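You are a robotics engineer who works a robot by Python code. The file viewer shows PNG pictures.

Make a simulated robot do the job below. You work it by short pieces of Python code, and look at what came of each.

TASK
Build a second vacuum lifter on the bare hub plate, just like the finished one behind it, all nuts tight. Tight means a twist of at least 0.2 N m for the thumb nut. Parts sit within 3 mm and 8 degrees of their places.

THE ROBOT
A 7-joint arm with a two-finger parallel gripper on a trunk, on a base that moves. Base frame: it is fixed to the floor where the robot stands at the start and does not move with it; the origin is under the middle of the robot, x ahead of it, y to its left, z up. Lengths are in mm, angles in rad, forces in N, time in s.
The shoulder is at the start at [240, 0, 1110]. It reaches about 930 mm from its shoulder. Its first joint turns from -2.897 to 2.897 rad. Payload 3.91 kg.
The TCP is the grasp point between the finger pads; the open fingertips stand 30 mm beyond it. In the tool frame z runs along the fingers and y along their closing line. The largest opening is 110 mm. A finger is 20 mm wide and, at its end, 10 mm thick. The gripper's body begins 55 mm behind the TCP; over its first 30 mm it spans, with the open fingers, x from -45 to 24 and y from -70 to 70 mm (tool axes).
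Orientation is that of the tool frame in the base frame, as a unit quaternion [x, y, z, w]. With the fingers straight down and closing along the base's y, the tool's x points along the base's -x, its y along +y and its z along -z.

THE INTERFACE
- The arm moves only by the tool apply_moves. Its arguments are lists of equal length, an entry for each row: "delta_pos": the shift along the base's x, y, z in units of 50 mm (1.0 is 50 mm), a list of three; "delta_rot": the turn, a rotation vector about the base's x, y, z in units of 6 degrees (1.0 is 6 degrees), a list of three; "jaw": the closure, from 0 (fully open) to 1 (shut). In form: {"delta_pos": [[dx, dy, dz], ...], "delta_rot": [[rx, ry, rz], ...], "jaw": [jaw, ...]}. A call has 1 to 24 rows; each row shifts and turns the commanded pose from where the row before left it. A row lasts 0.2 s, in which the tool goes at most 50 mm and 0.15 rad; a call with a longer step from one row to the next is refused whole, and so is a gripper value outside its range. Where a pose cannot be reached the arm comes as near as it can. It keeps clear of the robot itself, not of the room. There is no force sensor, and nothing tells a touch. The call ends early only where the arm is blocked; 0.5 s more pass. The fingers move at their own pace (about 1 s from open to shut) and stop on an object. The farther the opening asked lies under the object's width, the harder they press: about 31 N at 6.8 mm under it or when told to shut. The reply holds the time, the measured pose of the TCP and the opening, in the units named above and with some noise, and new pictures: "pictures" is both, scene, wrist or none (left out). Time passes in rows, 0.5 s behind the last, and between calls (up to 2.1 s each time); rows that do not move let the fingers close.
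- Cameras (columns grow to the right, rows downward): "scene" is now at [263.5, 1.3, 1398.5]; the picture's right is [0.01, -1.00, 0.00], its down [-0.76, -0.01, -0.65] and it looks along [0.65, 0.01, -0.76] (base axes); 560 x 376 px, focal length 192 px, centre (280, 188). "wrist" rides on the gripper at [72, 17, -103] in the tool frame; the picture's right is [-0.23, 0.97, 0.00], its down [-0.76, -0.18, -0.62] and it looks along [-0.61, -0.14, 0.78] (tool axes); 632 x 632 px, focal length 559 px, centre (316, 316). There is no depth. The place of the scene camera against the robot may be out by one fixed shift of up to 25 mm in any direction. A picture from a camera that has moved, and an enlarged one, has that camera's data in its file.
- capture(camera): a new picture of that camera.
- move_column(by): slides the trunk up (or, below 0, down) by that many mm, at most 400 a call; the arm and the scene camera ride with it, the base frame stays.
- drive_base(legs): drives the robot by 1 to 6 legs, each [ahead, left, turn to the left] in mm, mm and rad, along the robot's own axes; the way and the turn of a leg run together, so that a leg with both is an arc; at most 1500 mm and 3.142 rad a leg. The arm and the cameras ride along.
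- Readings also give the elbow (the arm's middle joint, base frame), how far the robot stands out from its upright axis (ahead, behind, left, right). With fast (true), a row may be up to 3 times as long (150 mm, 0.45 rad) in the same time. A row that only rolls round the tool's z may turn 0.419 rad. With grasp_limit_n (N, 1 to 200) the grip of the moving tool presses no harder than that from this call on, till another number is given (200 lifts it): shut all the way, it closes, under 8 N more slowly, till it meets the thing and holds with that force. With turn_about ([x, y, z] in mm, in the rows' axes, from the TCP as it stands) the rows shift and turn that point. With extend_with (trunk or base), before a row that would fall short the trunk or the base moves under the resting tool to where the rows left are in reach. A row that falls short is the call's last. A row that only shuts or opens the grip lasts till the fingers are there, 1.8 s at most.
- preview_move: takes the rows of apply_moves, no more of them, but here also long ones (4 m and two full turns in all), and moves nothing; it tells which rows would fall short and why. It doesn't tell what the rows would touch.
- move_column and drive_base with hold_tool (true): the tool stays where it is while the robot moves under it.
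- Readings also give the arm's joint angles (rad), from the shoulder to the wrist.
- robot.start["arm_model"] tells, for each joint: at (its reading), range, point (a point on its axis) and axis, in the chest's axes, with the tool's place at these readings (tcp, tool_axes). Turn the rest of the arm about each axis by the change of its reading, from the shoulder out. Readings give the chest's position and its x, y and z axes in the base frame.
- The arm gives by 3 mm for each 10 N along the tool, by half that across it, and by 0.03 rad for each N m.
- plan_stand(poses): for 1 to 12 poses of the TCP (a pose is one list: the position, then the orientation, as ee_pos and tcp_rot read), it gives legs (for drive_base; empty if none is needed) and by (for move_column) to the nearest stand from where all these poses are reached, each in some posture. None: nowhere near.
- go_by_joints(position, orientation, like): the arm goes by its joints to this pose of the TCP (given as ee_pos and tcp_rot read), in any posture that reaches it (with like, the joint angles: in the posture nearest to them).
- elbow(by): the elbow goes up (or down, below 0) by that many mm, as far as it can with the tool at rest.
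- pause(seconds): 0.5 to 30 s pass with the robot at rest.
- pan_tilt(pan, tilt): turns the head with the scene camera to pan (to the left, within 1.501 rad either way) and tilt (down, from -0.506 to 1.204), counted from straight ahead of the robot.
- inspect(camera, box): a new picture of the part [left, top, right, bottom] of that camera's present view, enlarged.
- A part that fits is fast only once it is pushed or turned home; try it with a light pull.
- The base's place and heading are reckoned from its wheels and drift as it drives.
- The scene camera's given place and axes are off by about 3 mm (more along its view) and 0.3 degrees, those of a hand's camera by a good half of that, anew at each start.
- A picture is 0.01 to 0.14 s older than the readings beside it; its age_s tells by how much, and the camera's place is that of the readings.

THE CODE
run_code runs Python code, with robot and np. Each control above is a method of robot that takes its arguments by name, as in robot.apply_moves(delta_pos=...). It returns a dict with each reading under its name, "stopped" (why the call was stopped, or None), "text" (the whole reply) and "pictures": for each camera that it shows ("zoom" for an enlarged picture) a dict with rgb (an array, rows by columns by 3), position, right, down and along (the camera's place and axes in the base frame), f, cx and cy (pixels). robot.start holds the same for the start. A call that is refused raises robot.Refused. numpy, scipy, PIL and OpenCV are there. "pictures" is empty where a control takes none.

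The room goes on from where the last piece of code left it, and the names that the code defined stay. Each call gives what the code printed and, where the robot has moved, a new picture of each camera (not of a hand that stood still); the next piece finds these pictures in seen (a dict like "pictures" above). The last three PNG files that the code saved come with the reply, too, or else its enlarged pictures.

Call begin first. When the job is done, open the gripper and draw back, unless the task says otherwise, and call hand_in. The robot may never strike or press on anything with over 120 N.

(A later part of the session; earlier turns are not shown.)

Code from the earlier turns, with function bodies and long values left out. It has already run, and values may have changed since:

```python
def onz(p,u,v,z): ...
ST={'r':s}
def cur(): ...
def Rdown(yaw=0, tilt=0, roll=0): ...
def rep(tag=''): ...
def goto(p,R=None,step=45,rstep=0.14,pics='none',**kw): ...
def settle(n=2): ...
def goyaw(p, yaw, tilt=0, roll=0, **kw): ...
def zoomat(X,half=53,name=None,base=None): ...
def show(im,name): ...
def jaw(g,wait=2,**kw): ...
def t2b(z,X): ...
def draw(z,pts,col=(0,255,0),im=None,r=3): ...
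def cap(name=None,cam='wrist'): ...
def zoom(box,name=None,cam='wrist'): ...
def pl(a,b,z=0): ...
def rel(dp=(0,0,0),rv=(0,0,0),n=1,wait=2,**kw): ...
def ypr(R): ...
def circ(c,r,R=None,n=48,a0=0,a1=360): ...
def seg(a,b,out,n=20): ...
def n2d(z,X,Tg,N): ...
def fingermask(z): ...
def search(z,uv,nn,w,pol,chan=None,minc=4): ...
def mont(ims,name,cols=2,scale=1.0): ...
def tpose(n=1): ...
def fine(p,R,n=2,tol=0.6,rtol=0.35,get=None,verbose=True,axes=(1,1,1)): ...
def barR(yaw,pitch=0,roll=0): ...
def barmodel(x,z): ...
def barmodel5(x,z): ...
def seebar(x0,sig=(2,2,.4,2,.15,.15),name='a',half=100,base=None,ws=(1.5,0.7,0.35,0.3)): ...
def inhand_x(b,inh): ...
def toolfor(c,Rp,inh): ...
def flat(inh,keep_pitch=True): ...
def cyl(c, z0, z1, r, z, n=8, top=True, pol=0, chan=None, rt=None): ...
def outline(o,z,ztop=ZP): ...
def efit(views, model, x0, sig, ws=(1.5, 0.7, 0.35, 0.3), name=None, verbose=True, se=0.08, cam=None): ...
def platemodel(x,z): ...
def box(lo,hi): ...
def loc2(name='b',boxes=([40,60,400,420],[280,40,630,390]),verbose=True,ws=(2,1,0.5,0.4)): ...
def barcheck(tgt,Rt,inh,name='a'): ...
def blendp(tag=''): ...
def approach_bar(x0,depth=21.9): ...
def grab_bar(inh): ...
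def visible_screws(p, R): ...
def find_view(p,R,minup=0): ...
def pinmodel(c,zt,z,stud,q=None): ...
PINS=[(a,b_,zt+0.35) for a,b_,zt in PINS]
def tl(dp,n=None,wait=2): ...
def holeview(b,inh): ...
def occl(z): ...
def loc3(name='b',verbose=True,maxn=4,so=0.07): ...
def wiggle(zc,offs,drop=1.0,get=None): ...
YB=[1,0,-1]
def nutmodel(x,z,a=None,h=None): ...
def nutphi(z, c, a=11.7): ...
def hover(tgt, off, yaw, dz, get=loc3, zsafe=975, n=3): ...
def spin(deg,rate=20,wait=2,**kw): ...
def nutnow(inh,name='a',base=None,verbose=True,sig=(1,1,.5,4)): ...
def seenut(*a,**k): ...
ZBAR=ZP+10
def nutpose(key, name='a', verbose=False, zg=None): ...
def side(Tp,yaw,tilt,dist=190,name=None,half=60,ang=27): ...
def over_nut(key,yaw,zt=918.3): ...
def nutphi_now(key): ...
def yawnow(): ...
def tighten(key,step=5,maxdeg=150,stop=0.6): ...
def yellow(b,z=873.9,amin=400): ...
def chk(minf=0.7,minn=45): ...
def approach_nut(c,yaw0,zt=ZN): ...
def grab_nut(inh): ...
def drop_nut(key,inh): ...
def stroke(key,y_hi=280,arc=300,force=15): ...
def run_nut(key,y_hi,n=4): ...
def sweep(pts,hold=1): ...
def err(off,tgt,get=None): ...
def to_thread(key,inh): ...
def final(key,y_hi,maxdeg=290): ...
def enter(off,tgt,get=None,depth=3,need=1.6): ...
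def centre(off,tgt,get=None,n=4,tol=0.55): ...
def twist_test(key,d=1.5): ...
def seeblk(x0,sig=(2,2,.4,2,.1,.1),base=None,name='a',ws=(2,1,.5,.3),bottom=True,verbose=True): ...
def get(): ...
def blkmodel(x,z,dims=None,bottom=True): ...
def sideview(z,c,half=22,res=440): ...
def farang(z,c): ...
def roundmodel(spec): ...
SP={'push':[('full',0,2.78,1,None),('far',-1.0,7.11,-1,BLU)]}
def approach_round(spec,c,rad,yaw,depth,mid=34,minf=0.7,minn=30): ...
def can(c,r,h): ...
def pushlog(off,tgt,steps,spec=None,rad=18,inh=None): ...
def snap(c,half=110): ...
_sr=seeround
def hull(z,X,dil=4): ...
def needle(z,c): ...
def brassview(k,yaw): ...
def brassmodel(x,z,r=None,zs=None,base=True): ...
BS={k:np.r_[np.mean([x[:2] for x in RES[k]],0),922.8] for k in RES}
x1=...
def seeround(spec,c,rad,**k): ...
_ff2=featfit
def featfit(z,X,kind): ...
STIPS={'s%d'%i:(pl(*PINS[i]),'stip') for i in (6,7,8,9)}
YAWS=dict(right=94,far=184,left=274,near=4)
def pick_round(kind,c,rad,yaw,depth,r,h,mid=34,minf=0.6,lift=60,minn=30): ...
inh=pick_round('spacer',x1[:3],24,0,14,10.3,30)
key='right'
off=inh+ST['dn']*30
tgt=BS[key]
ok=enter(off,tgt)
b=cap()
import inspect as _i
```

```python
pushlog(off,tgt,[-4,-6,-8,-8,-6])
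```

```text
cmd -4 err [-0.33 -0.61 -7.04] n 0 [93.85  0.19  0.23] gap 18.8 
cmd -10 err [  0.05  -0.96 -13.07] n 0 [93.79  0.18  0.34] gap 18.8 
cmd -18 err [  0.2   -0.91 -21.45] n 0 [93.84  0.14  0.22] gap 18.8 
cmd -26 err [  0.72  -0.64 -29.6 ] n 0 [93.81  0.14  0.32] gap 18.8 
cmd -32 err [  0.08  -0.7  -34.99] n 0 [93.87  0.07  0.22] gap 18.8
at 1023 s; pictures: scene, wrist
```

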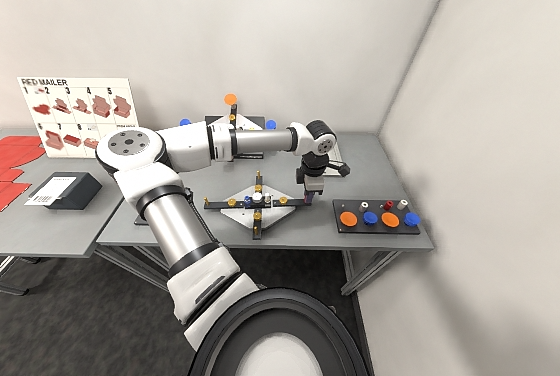

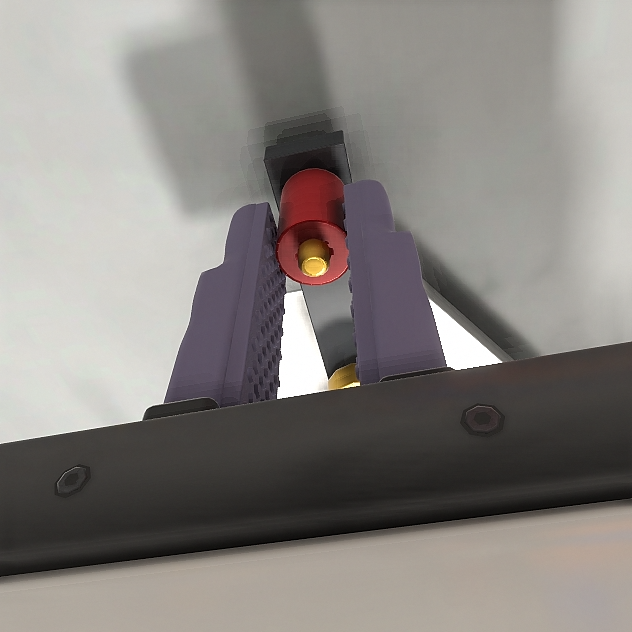

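```python
pushlog(off,tgt,[-2,-1,-1,-1,-1],spec=SP['spacer'],inh=inh)
b=cap();zoomat(np.r_[BS['right'][:2],905],half=70,name='a',base=b);
```

```text
cmd -2 err [ -0.14  -0.74 -37.33] n 0 [93.84  0.11  0.21] gap 18.8 in hand [-0.66 -0.08  1.75] (67)
cmd -3 err [ -0.01  -0.74 -37.59] n 0 [93.91  0.05  0.14] gap 18.8 in hand [-1.09 -0.21  2.71] (56)
cmd -4 err [ -0.19  -0.55 -37.78] n 0 [93.89  0.01  0.14] gap 18.8 in hand [-0.83 -0.13  2.03] (62)
cmd -5 err [ -0.14  -0.37 -38.32] n 0 [93.94 -0.03  0.05] gap 18.8 in hand [-0.86 -0.16  2.07] (61)
cmd -6 err [ -0.14  -0.4  -38.32] n 0 [93.94 -0.03  0.05] gap 18.8 in hand [-0.86 -0.16  2.06] (61)
at 1026 s; pictures: scene, wrist, a.png
```

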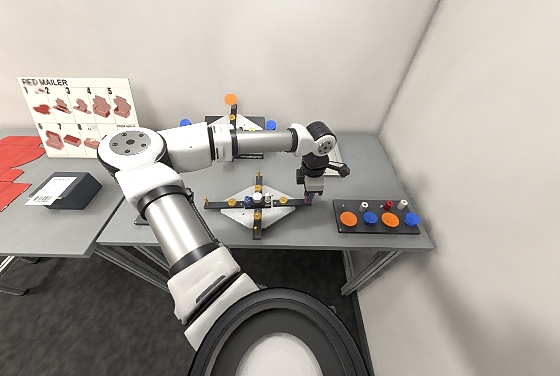

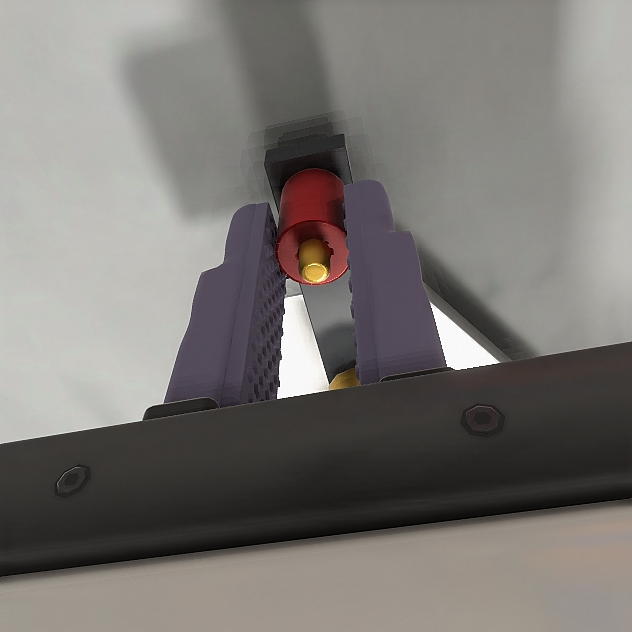

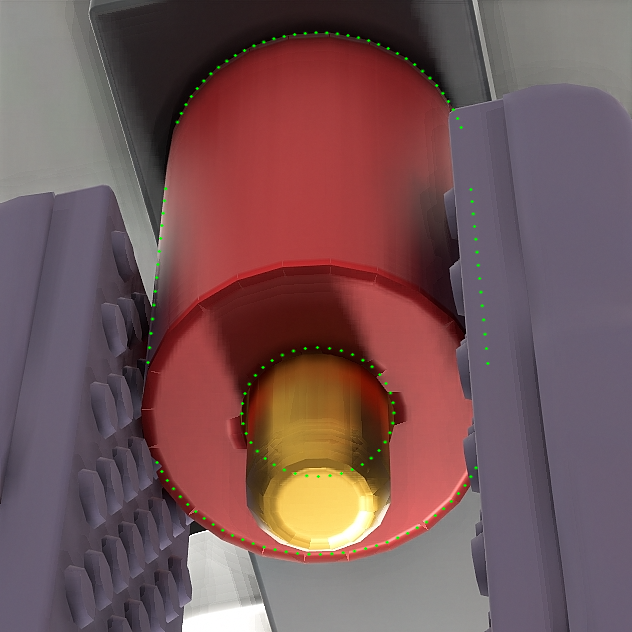

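```python
tl((0,0,2),1);print(jaw(32,3));tl((0,0,15),3);b=cap();zoomat(np.r_[BS['right'][:2],905],half=70,name='a',base=b)
tl((0,0,60));ST['held']=[]
R2=np.array([631.5,-352,904.9]);W1=np.array([623.8,-268.8,904.9])
goyaw([640,-180,1005],0);goyaw([R2[0],R2[1],1005],0);rep()
```

```text
31.8
 t 1035.3 p [ 631.6 -350.9 1003.7] ypr [ 0.23 -0.11 -0.11] gap 31.8 q [-0.12  1.78  1.51  1.67  1.36  1.61  1.58] elb [593.7, 10.0, 1188.0]
at 1035 s; pictures: scene, wrist, 2557_zoom.png
```

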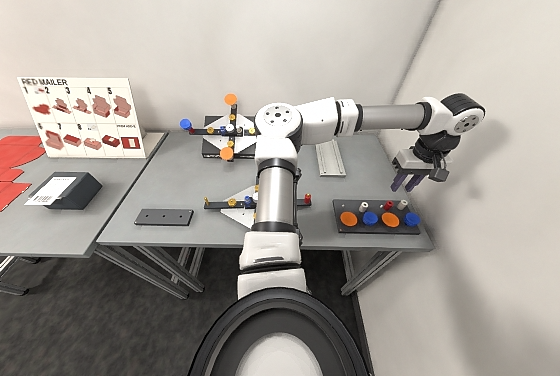

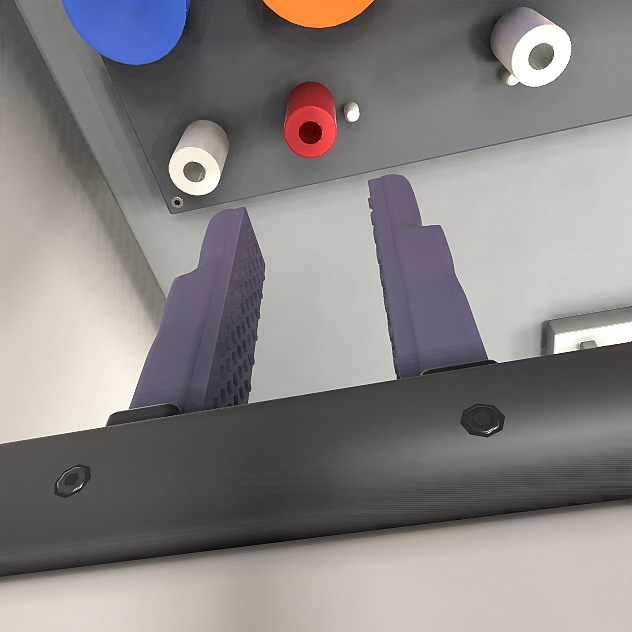

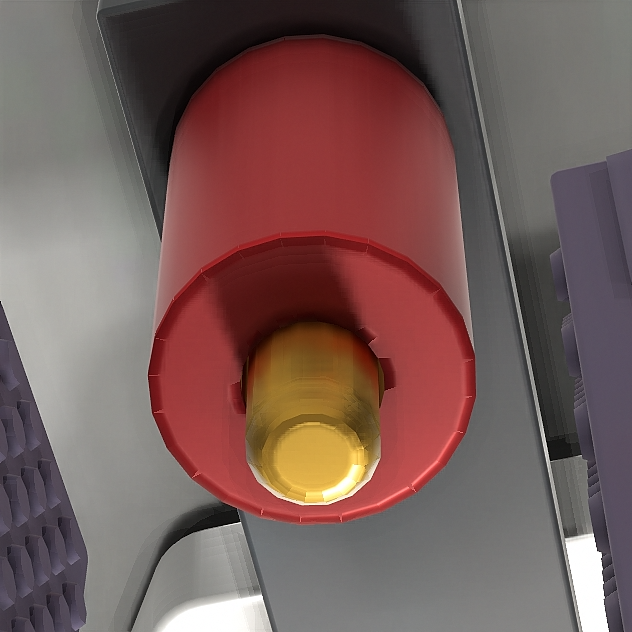

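```python
b=cap()
for n,uv in dict(W2=(195,171),R2=(310,133),W1=(541,55)).items(): print(n,onz(b,uv,904.9) if True else '')
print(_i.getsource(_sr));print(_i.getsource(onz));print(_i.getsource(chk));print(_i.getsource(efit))
```

```text
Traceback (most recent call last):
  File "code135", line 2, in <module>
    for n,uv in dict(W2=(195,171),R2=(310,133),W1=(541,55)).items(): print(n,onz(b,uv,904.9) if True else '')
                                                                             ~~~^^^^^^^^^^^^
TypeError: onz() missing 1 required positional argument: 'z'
at 1035 s; pictures: none, as the robot has not moved
```

```python
b=cap()
for n,uv in dict(W2=(195,171),R2=(310,133),W1=(541,55)).items(): print(n,onz(b,*uv,904.9))
W2=onz(b,195,171,904.9)
ims=[]
for c in (R2,W2,W1):
    x_,ih=seeround(SP['spacer'],c,18,sig=(3,3,3),base=b,ws=(3,1.5,.7,.35,.25));ims.append(ST['ims'][0]);print(x_)
mont(ims,'a',cols=3,scale=0.7)
```

```text
(views, model, x0, sig, ws=(1.5, 0.7, 0.35, 0.3), name=None, verbose=True, se=0.08, cam=None)
W2 [ 636.54 -399.56  904.9 ]
R2 [ 632.02 -352.24  904.9 ]
W1 [ 623.5  -268.73  904.9 ]
part [ 632.09 -352.14  905.1 ] inl 140/140 in tool [-0.2  -1.61 99.12]
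[ 632.09 -352.14  905.1 ]
part [ 636.75 -399.76  905.78] inl 138/140 in tool [ -4.8  -49.24  98.52]
[ 636.75 -399.76  905.78]
part [ 624.   -268.8   905.53] inl 125/140 in tool [ 7.78 81.74 98.55]
[ 624.   -268.8   905.53]
at 1035 s; pictures: a.png
```

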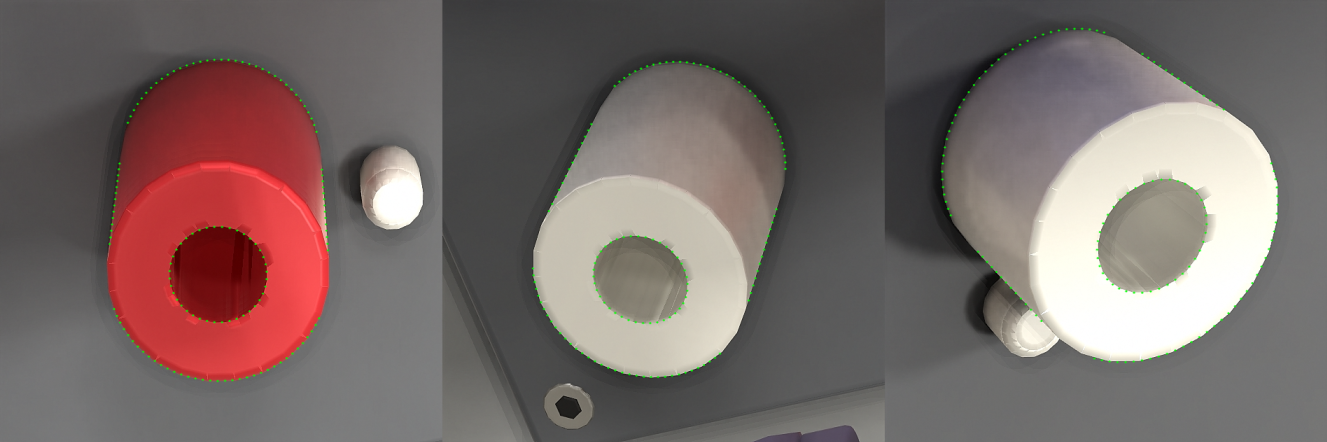

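```python
R2=np.array([632.0,-352.2,904.9]);W2=np.array([636.5,-399.6,904.9]);W1=np.array([623.7,-268.8,904.9])
goto([R2[0],R2[1],R2[2]+53],Rdown(0),step=25);settle()
inh=pick_round('spacer',R2,18,0,14,10.3,30)
off=inh+ST['dn']*30;print(inh,off);rep()
```

```text
part [ 631.83 -351.9   904.96] inl 138/140 in tool [ 0.12  0.03 54.3 ]
part [ 631.51 -352.08  904.98] inl 139/140 in tool [ 0.43  0.24 33.66]
part [ 631.48 -352.08  905.02] inl 138/140 in tool [ 0.45  0.25 33.61]
part [ 631.91 -352.47  905.14] inl 139/140 in tool [ 1.52  0.19 33.72]
part [ 631.91 -352.47  905.14] inl 139/140 in tool [ 1.51  0.19 33.72]
part [ 631.66 -351.34  905.18] inl 139/140 in tool [ 0.24  0.24 14.1 ]
fine: left [-0.22  0.21 -0.1 ] [ 0.14  0.07 -0.08] after 1
before [ 0.24  0.24 14.1 ]
gap 18.5
part [ 631.4  -352.34  920.46] inl 99/100 in tool [ 0.29  0.22 13.9 ]
[ 0.29  0.22 13.9 ] [ 0.34  0.29 43.9 ]
 t 1044.6 p [ 632.5 -351.4  993.9] ypr [ 0.11 -0.11 -0.23] gap 18.5 q [-0.12  1.77  1.52  1.68  1.37  1.59  1.58] elb [594.4, 7.5, 1186.2]
at 1045 s; pictures: scene, wrist, a.png, c.png
```

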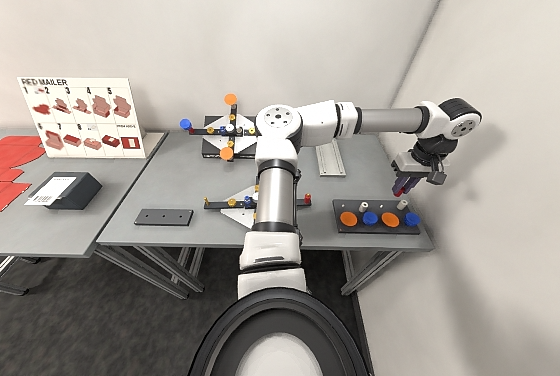

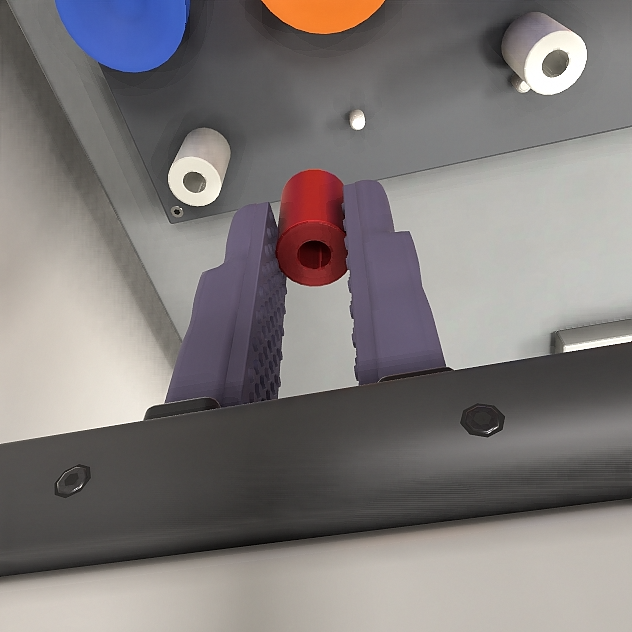

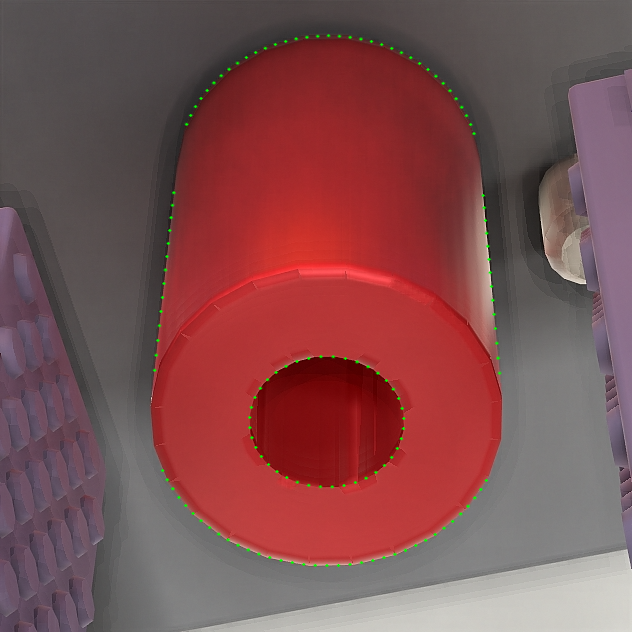

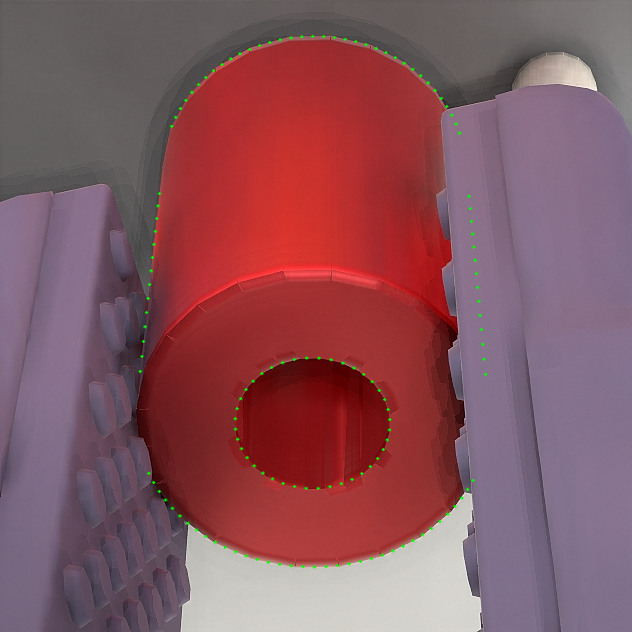

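```python
def setstud(k):
    global key,tgt
    key=k;tgt=np.array(BS[k],float);ST['feat']={'b':(np.r_[BS[k][:2],ZBAR],'base'),**STIPS}
setstud('left')
goyaw([635,-200,1020],0);goyaw([635,60,1020],137)
b=hover(tgt,off,YAWS[key],6,zsafe=1020);rep()
```

```text
loc3 ['b'] [0.01] [627.67 244.59 986.82] [-86.02   0.09   0.18] corr [ 0.28  0.29 -0.12]
loc3 ['screw', 'b'] [0.07, 0.06] [626.56 243.82 972.83] [-85.93   0.15   0.18] corr [-0.04 -0.08 -0.83]
fine: left [ 0.44 -0.   -0.14] [-0.17  0.17 -0.07] after 1
point err [-0.31  0.13  6.14]
 t 1056.0 p [626.7 243.6 972.9] ypr [-85.87   0.07   0.25] gap 18.5 q [-1.55  1.85  1.58  1.95  1.31  1.46 -2.02] elb [281.1, 346.3, 1209.0]
at 1056 s; pictures: scene, wrist, b.png
```

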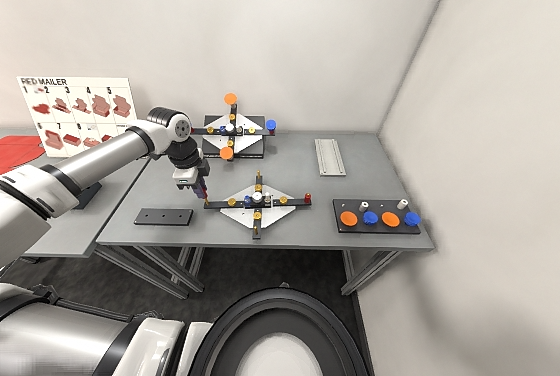

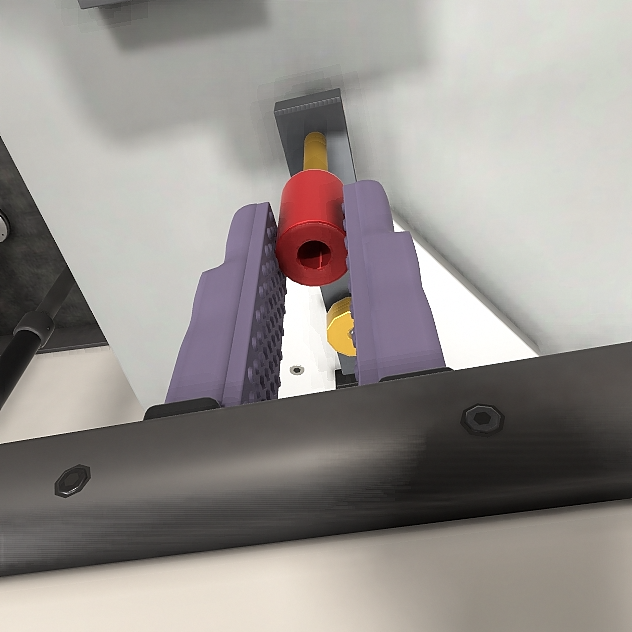

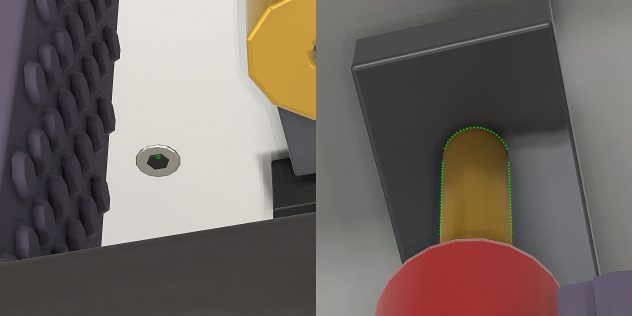

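```python
tl((0,0,-3),2);centre(off,tgt);print(enter(off,tgt,depth=2,need=0.8))
```

```text
err [-0.33  0.18  2.92] tool [626.51 243.9  969.62] [-85.97   0.11   0.22] n 2
err [-0.33  0.18  2.92] tool [626.51 243.9  969.62] [-85.97   0.11   0.22] n 2
err [-0.27  0.56 -1.25] tool [626.96 244.36 965.45] [-86.04   0.04  -0.3 ] n 1
True
at 1058 s; pictures: scene, wrist, 2610_zoom.png, 2611_zoom.png, 2614_zoom.png
```

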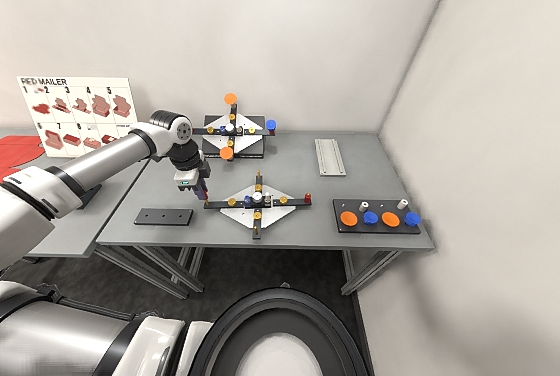

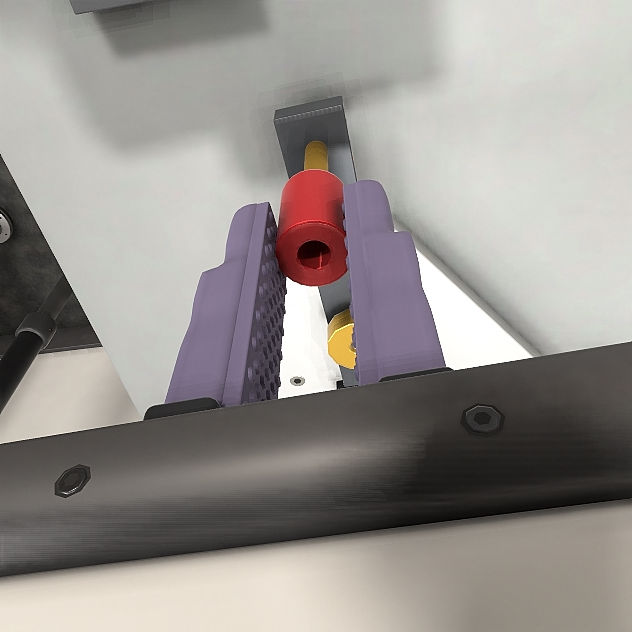

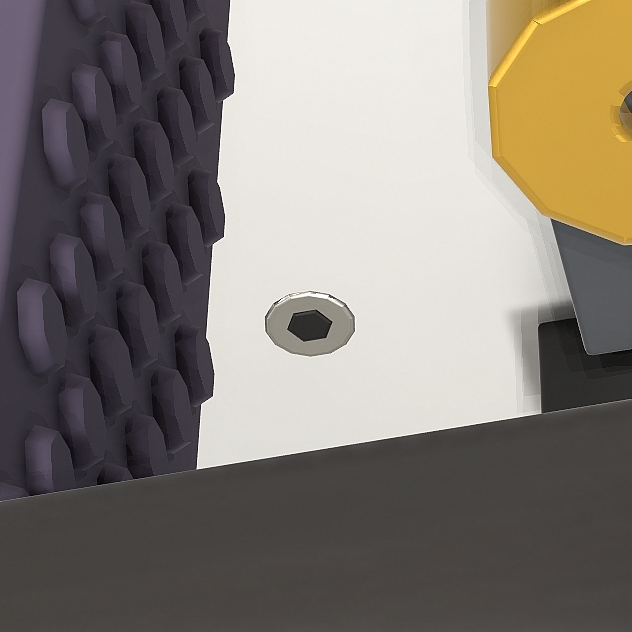

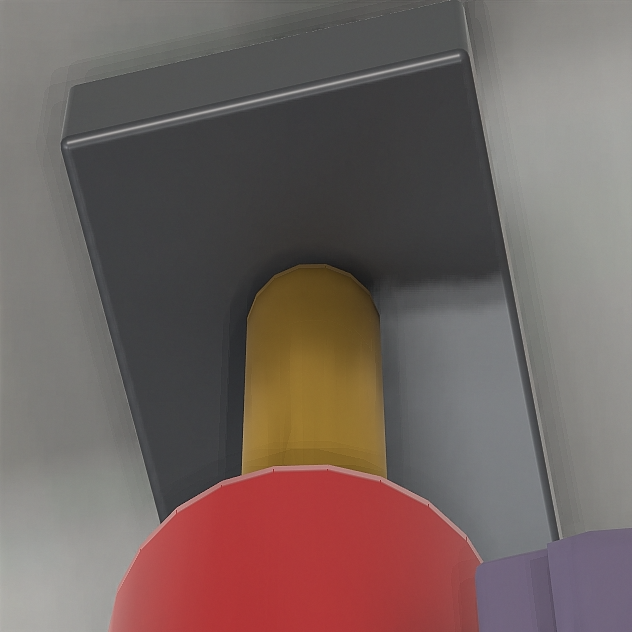

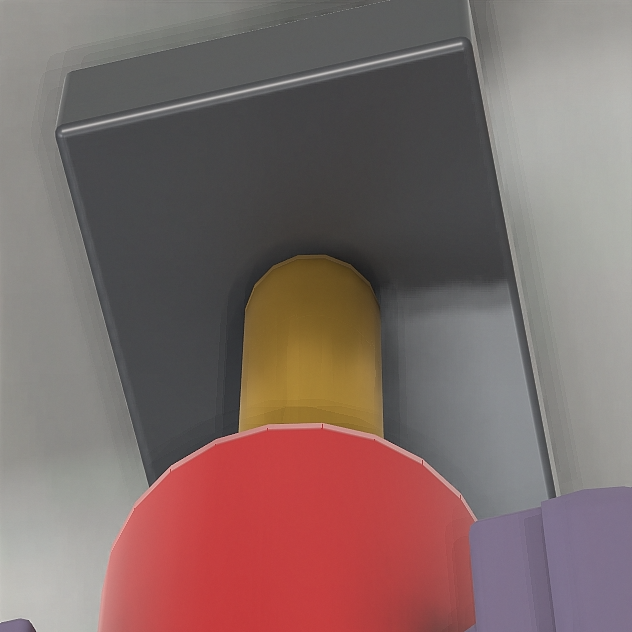

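```python
def slide(off,tgt,zend,steps=(2,3,4,8,8,8,8),lag=1.6):
    e=err(off,tgt);z0=e[2];c=0
    for s in steps:
        s=int(min(s,round(e[2]-zend)))
        if s<1: break
        tl((0,0,-s),max(1,s//3));c+=s;e=err(off,tgt)
        if e[2]-(z0-c)>lag: print('LAG',e[2]-(z0-c));return False
    return True
ok=slide(off,tgt,-35.5);print(ok)
if ok: pushlog(off,tgt,[-1,-1,-1,-1,-1])
b=cap();zoomat(np.r_[BS[key][:2],905],half=70,name='a',base=b);
```

```text
err [-0.27  0.56 -1.25] tool [626.96 244.36 965.45] [-86.04   0.04  -0.3 ] n 1
err [-0.22  0.38 -3.74] tool [627.03 244.18 962.95] [-85.99   0.05  -0.33] n 1
err [-0.09  0.66 -4.99] tool [627.17 244.47 961.7 ] [-86.02   0.03  -0.34] n 1
err [-0.01  0.19 -9.2 ] tool [627.23 243.98 957.5 ] [-86.05   0.05  -0.31] n 0
err [  0.51   0.03 -17.48] tool [627.72 243.71 949.21] [-86.03   0.2   -0.26] n 0
err [ -0.14  -0.26 -26.37] tool [627.1  243.54 940.32] [-86.04   0.05  -0.3 ] n 0
err [  0.22   0.01 -34.7 ] tool [627.49 243.82 932.  ] [-86.     0.04  -0.34] n 0
err [  0.33  -0.27 -35.24] tool [627.58 243.56 931.46] [-86.01  -0.    -0.32] n 0
True
cmd -1 err [  0.3    0.46 -36.25] n 0 [-86.     0.07  -0.28] gap 18.5 
cmd -2 err [  0.14   0.   -37.03] n 0 [-86.02   0.04  -0.31] gap 18.5 
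cmd -3 err [  0.32   0.04 -37.11] n 0 [-86.03   0.03  -0.25] gap 18.5 
cmd -4 err [  0.28   0.03 -37.12] n 0 [-86.03   0.05  -0.2 ] gap 18.5 
cmd -5 err [  0.2    0.03 -37.12] n 0 [-86.03   0.05  -0.19] gap 18.5
at 1067 s; pictures: scene, wrist, 2620_zoom.png, 2623_zoom.png, 2645_zoom.png
```

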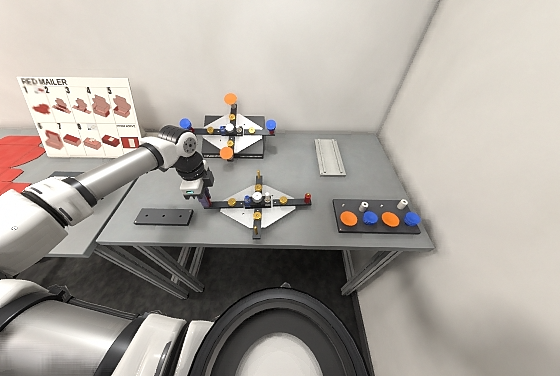

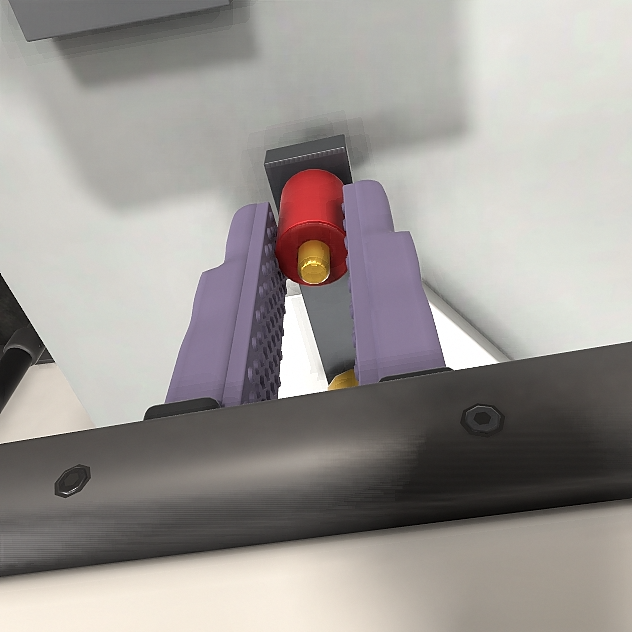

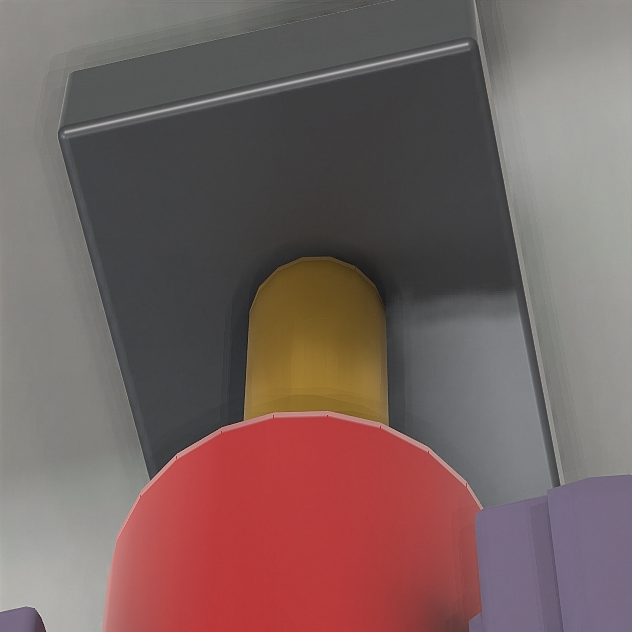

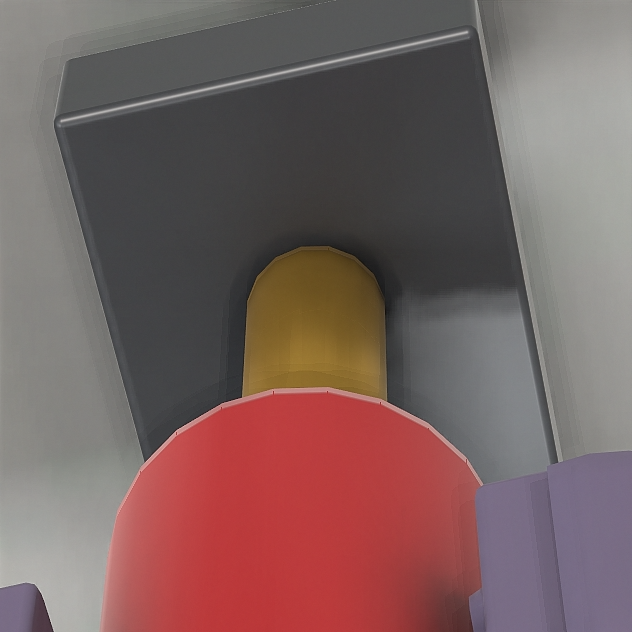

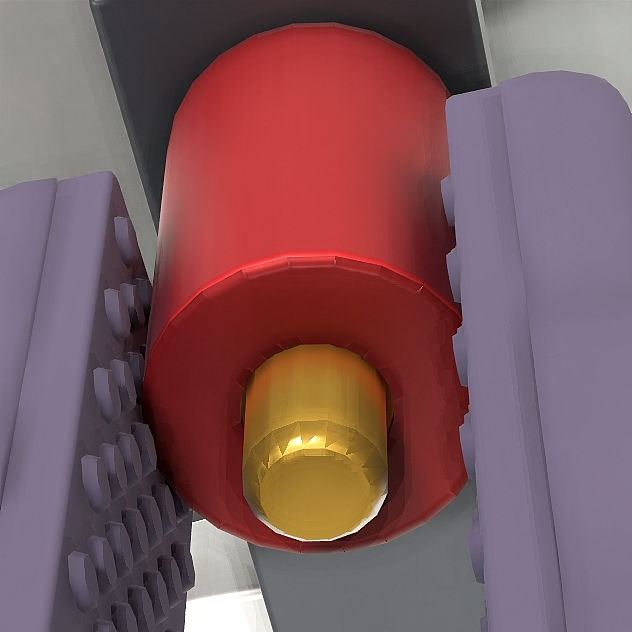

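```python
tl((0,0,3),1);print(jaw(32,3));tl((0,0,15),3);b=cap();z=zoomat(np.r_[BS[key][:2],905],half=70,base=b);show(z['rgb'],'d')
tl((0,0,75));ST['held']=[]
goyaw([635,60,1020],137);goyaw([630,-180,1020],0);goyaw([W1[0],W1[1],1005],0)
goto([W1[0],W1[1],W1[2]+53],Rdown(0),step=25);settle();rep()
inh=pick_round('spacer',W1,18,0,14,10.3,30)
off=inh+ST['dn']*30;print(inh,off);rep()
```

```text
32.5
 t 1082.4 p [ 624.  -267.8  957.7] ypr [ 0.    0.   -0.46] gap 32.5 q [-0.36  1.68  1.5   1.92  1.44  1.59  1.58] elb [583.4, 92.3, 1151.8]
part [ 623.25 -268.29  904.9 ] inl 124/136 in tool [ 0.4  -1.05 53.43]
part [ 623.38 -267.91  904.99] inl 118/128 in tool [-0.37 -1.12 34.88]
part [ 623.2  -267.87  905.37] inl 114/128 in tool [-0.18 -1.08 34.5 ]
part [ 623.6  -268.61  905.1 ] inl 115/129 in tool [-0.12 -0.07 34.42]
part [ 623.6  -268.61  905.1 ] inl 115/128 in tool [-0.11 -0.07 34.41]
part [ 623.55 -268.29  905.37] inl 113/124 in tool [-0.8  -0.   13.87]
part [ 623.19 -267.95  905.45] inl 110/125 in tool [ 1.09  0.03 14.16]
part [ 623.2  -268.14  905.42] inl 112/126 in tool [ 0.09  0.03 14.18]
fine: left [-0.09  0.06 -0.18] [-0.15 -0.02  0.03] after 3
before [ 0.09  0.03 14.18]
gap 18.9
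part [ 623.04 -268.15  920.43] inl 72/83 in tool [ 0.2   0.28 14.  ]
[ 0.2   0.28 14.  ] [ 0.19  0.24 44.  ]
 t 1091.8 p [ 624.7 -268.6  993.8] ypr [0.   0.   0.23] gap 18.9 q [-0.35  1.73  1.45  1.89  1.38  1.64  1.59] elb [586.8, 87.6, 1171.7]
at 1092 s; pictures: scene, wrist, d.png, a.png, c.png
```

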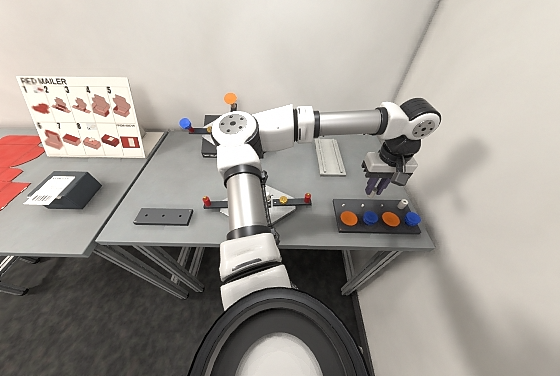

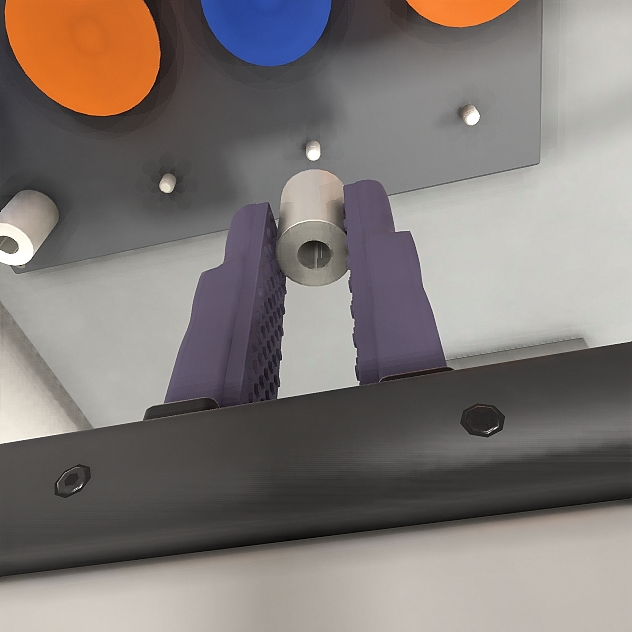

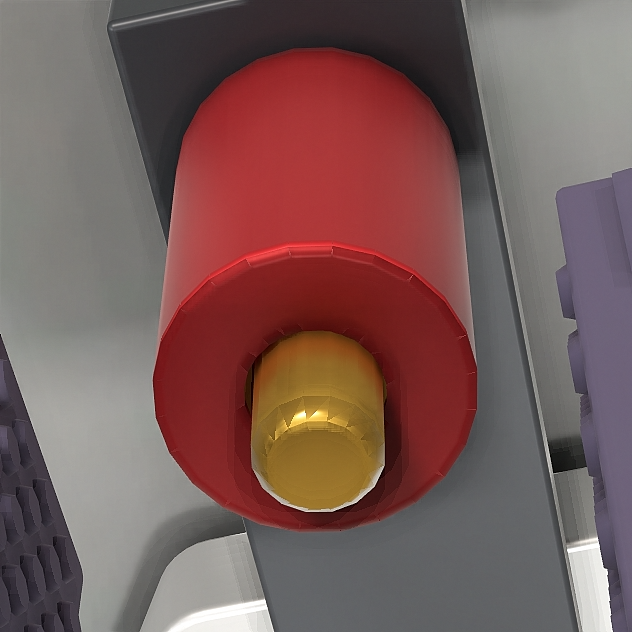

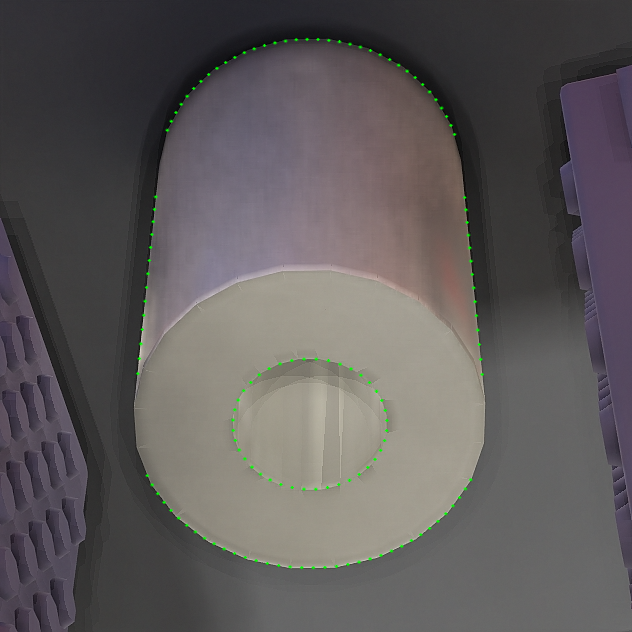

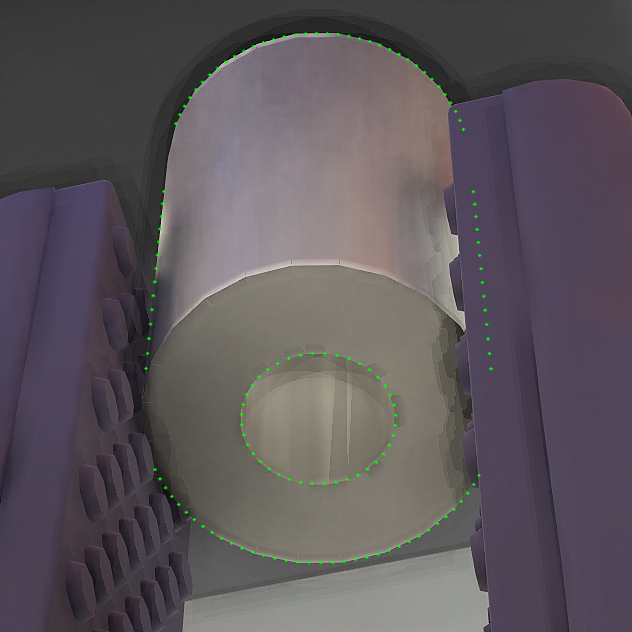

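```python
setstud('far');YAWS['far']=4
goyaw([635,-200,1020],0);
b=hover(tgt,off,YAWS[key],6,zsafe=1020);rep()
```

```text
loc3 ['b'] [0.04] [751.27  87.32 989.04] [ 3.85 -0.46 -0.4 ] corr [0.27 1.09 0.02]
loc3 ['b'] [0.02] [751.34  85.32 972.92] [3.9  0.02 0.19] corr [-0.07  0.45 -0.05]
fine: left [-0.24  0.38 -0.12] [-0.19 -0.03  0.1 ] after 1
point err [ 0.22 -0.23  6.12]
 t 1097.2 p [751.8  84.5 973. ] ypr [ 3.9  -0.01  0.23] gap 18.9 q [-1.03  1.66  1.47  1.72  1.47  1.66  2.37] elb [452.9, 289.4, 1145.0]
at 1097 s; pictures: scene, wrist, b.png
```

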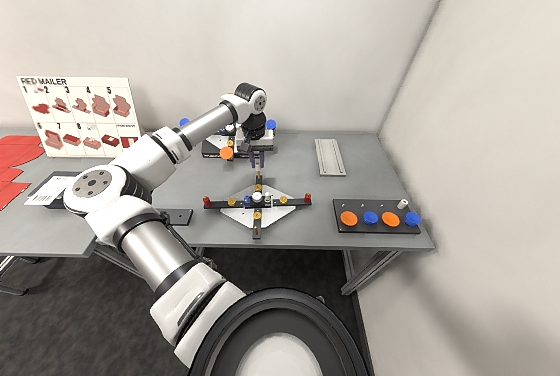

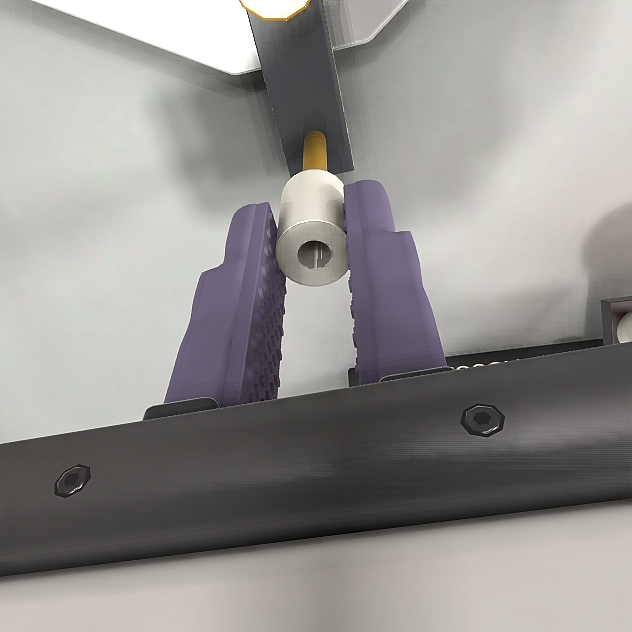

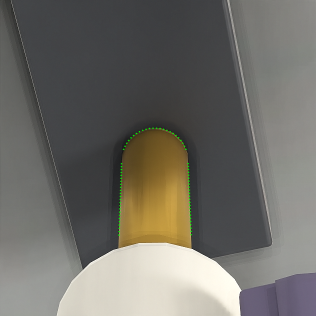

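```python
def put_spacer():
    tl((0,0,-3),2);centre(off,tgt);ok=enter(off,tgt,depth=2,need=0.8);print('entered',ok)
    if ok: ok=slide(off,tgt,-35.5);print('slid',ok)
    if ok: pushlog(off,tgt,[-1,-1,-1,-1,-1])
    b=cap();z=zoomat(np.r_[BS[key][:2],905],half=70,base=b);show(z['rgb'],'d');return ok
ok=put_spacer()
```

```text
err [ 0.25 -0.35  3.34] tool [751.37  85.23 970.13] [3.84 0.03 0.14] n 1
err [ 0.25 -0.35  3.34] tool [751.38  85.23 970.14] [3.84 0.03 0.14] n 1
err [ 0.   -0.17 -2.32] tool [751.25  85.37 964.48] [3.83 0.18 0.2 ] n 1
entered True
err [ 0.   -0.18 -2.32] tool [751.25  85.37 964.48] [3.83 0.18 0.2 ] n 1
err [-0.27 -0.14 -3.65] tool [750.87  85.43 963.15] [3.89 0.04 0.16] n 1
err [-0.74 -0.61 -6.9 ] tool [750.56  84.94 959.89] [3.82 0.25 0.21] n 0
err [ -0.93  -0.64 -10.68] tool [750.4   84.93 956.11] [3.8  0.29 0.17] n 0
err [ -1.15  -0.36 -18.39] tool [750.14  85.25 948.41] [3.83 0.24 0.12] n 0
err [ -0.71  -0.39 -26.3 ] tool [750.55  85.22 940.49] [3.82 0.21 0.12] n 0
err [ -0.45  -0.49 -34.34] tool [750.69  85.14 932.46] [3.84 0.05 0.08] n 0
err [ -0.4   -0.78 -35.46] tool [750.7   84.84 931.34] [ 3.83 -0.01  0.09] n 0
slid True
cmd -1 err [ -0.07  -0.82 -35.9 ] n 0 [3.82 0.03 0.11] gap 18.9 
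cmd -2 err [ -0.81  -0.89 -37.91] n 0 [3.82 0.02 0.1 ] gap 18.9 
cmd -3 err [ -0.74  -0.56 -37.99] n 0 [3.84 0.12 0.12] gap 18.9 
cmd -4 err [ -0.92  -0.48 -38.24] n 0 [3.84 0.14 0.14] gap 18.9 
cmd -5 err [ -0.84  -0.56 -38.24] n 0 [3.84 0.11 0.11] gap 18.9
at 1108 s; pictures: scene, wrist, d.png
```

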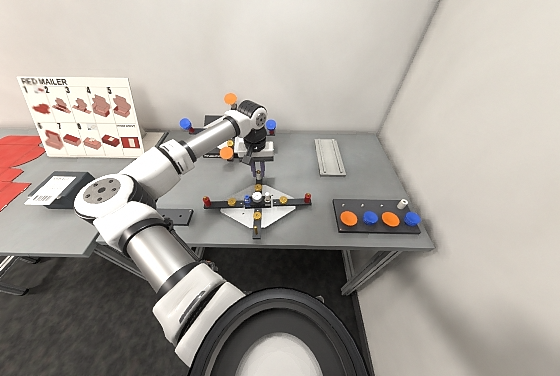

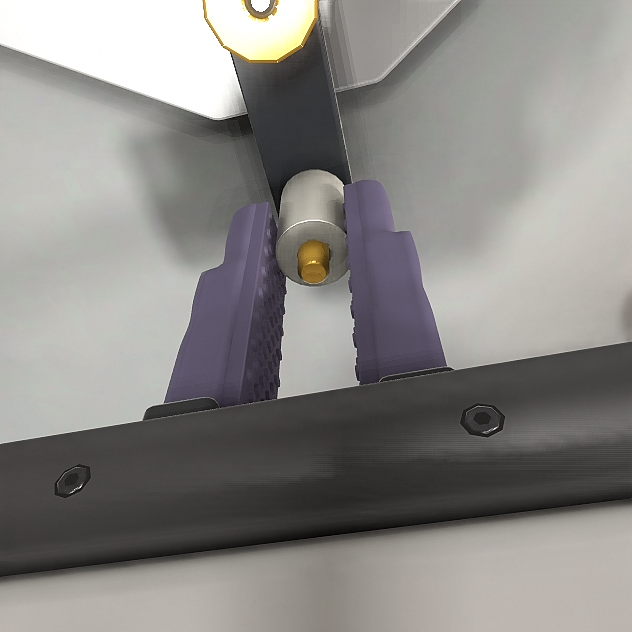

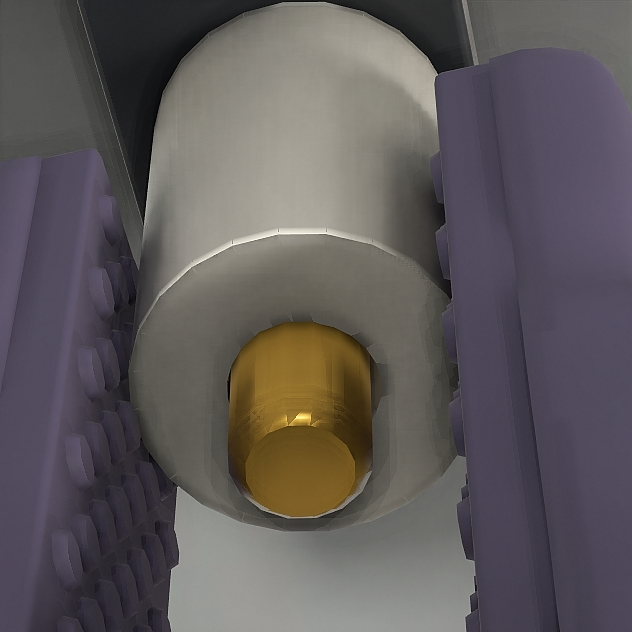

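```python
tl((0,0,3),1);print(jaw(32,3));tl((0,0,15),3);b=cap();z=zoomat(np.r_[BS[key][:2],905],half=70,base=b);show(z['rgb'],'d')
tl((0,0,75));ST['held']=[]
print([ (j['range']) for j in robot.start['arm_model']['joints']] if 'joints' in robot.start['arm_model'] else robot.start['arm_model'])
goyaw([650,0,1020],125);goyaw([636,-100,1020],245);rep()
goyaw([636,-300,1020],245);rep()
```

```text
31.7
{'at': [-0.18937, 1.99613, 1.09031, 1.97763, 0.97686, 1.79612, 1.1781], 'range': [[-2.86234, 2.86234], [-1.15192, 2.16421], [-2.56563, 2.56563], [0.03491, 2.56563], [-2.86234, 2.86234], [-2.00713, 2.00713], [-3.00197, 3.00197]], 'point': [[100.0, 0.0, 100.0], [100.0, 0.0, 0.0], [196.6, 18.5, 44.6], [421.4, 29.7, 163.4], [407.1, -81.1, 208.4], [315.8, -301.6, 263.0], [315.8, -301.6, 193.0]], 'axis': [[0.0, 0.0, -1.0], [0.1882, -0.9821, 0.0], [0.8947, 0.1714, 0.4126], [0.4463, -0.3851, -0.8078], [-0.3728, -0.9006, 0.2234], [0.924, -0.3825, 0.0], [0.0, 0.0001, -1.0]], 'slides': [False, False, False, False, False, False, False], 'tcp': [315.8, -301.6, 58.0], 'tool_axes': [[-1.0, -0.0001, 0.0], [-0.0001, 1.0, 0.0001], [0.0, 0.0001, -1.0]]}
 t 1120.3 p [ 634.7  -99.2 1020.2] ypr [-115.07    0.22   -0.13] gap 31.7 q [-0.84  1.87  1.43  2.09  1.24  1.55 -2.4 ] elb [494.6, 231.7, 1219.9]
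 t 1121.7 p [ 634.4 -300.1 1021.3] ypr [-115.16    0.11    0.47] gap 31.7 q [-0.27  1.91  1.55  1.77  1.24  1.53 -2.63] elb [577.1, 58.6, 1228.1]
at 1122 s; pictures: scene, wrist, d.png
```

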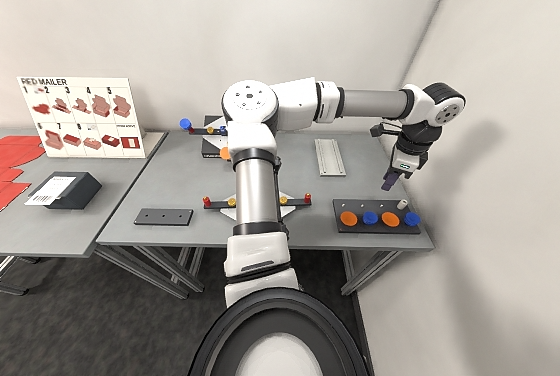

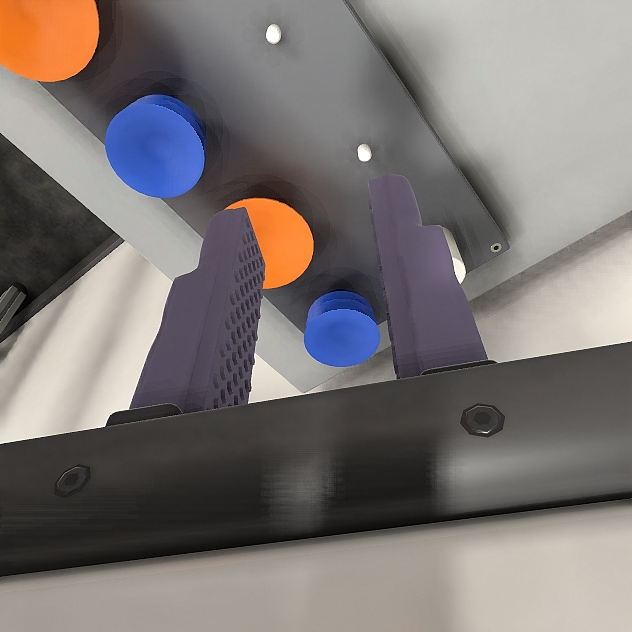

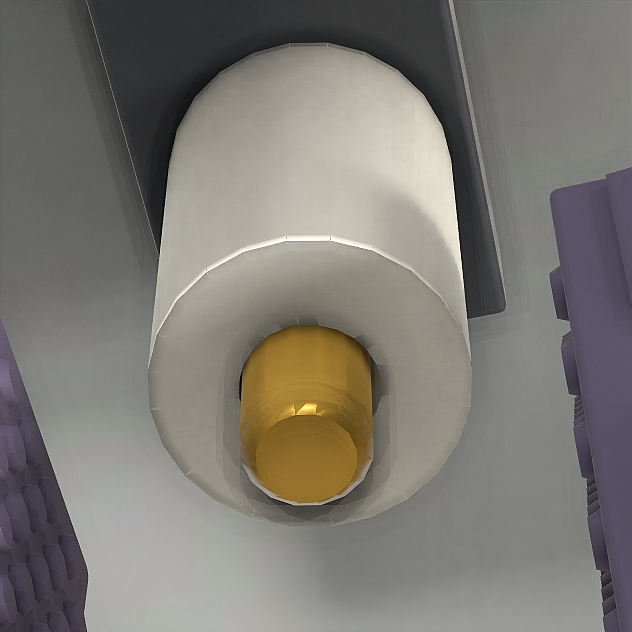

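```python
goyaw([636,-320,1000],260);settle();rep()
z=zoom([360,70,500,210],cam='scene')
im=np.ascontiguousarray(z['rgb']).copy();p,R=cur()
for zz in (-55,-85,-120,-160,-205):
    for dy,col in ((0,(0,255,0)),(-45,(255,255,0)),(-65,(255,0,0))):
        im=draw(z,[p+[0,dy,-zz]],col,im)
show(im,'a')
```

```text
t 1122.9 p [ 636.3 -321.2  999.9] ypr [-99.98  -0.19  -0.31] gap 31.7 q [-0.21  1.9   1.61  1.73  1.24  1.48 -2.9 ] elb [581.7, 35.7, 1227.0]
at 1123 s; pictures: scene, wrist, a.png
```

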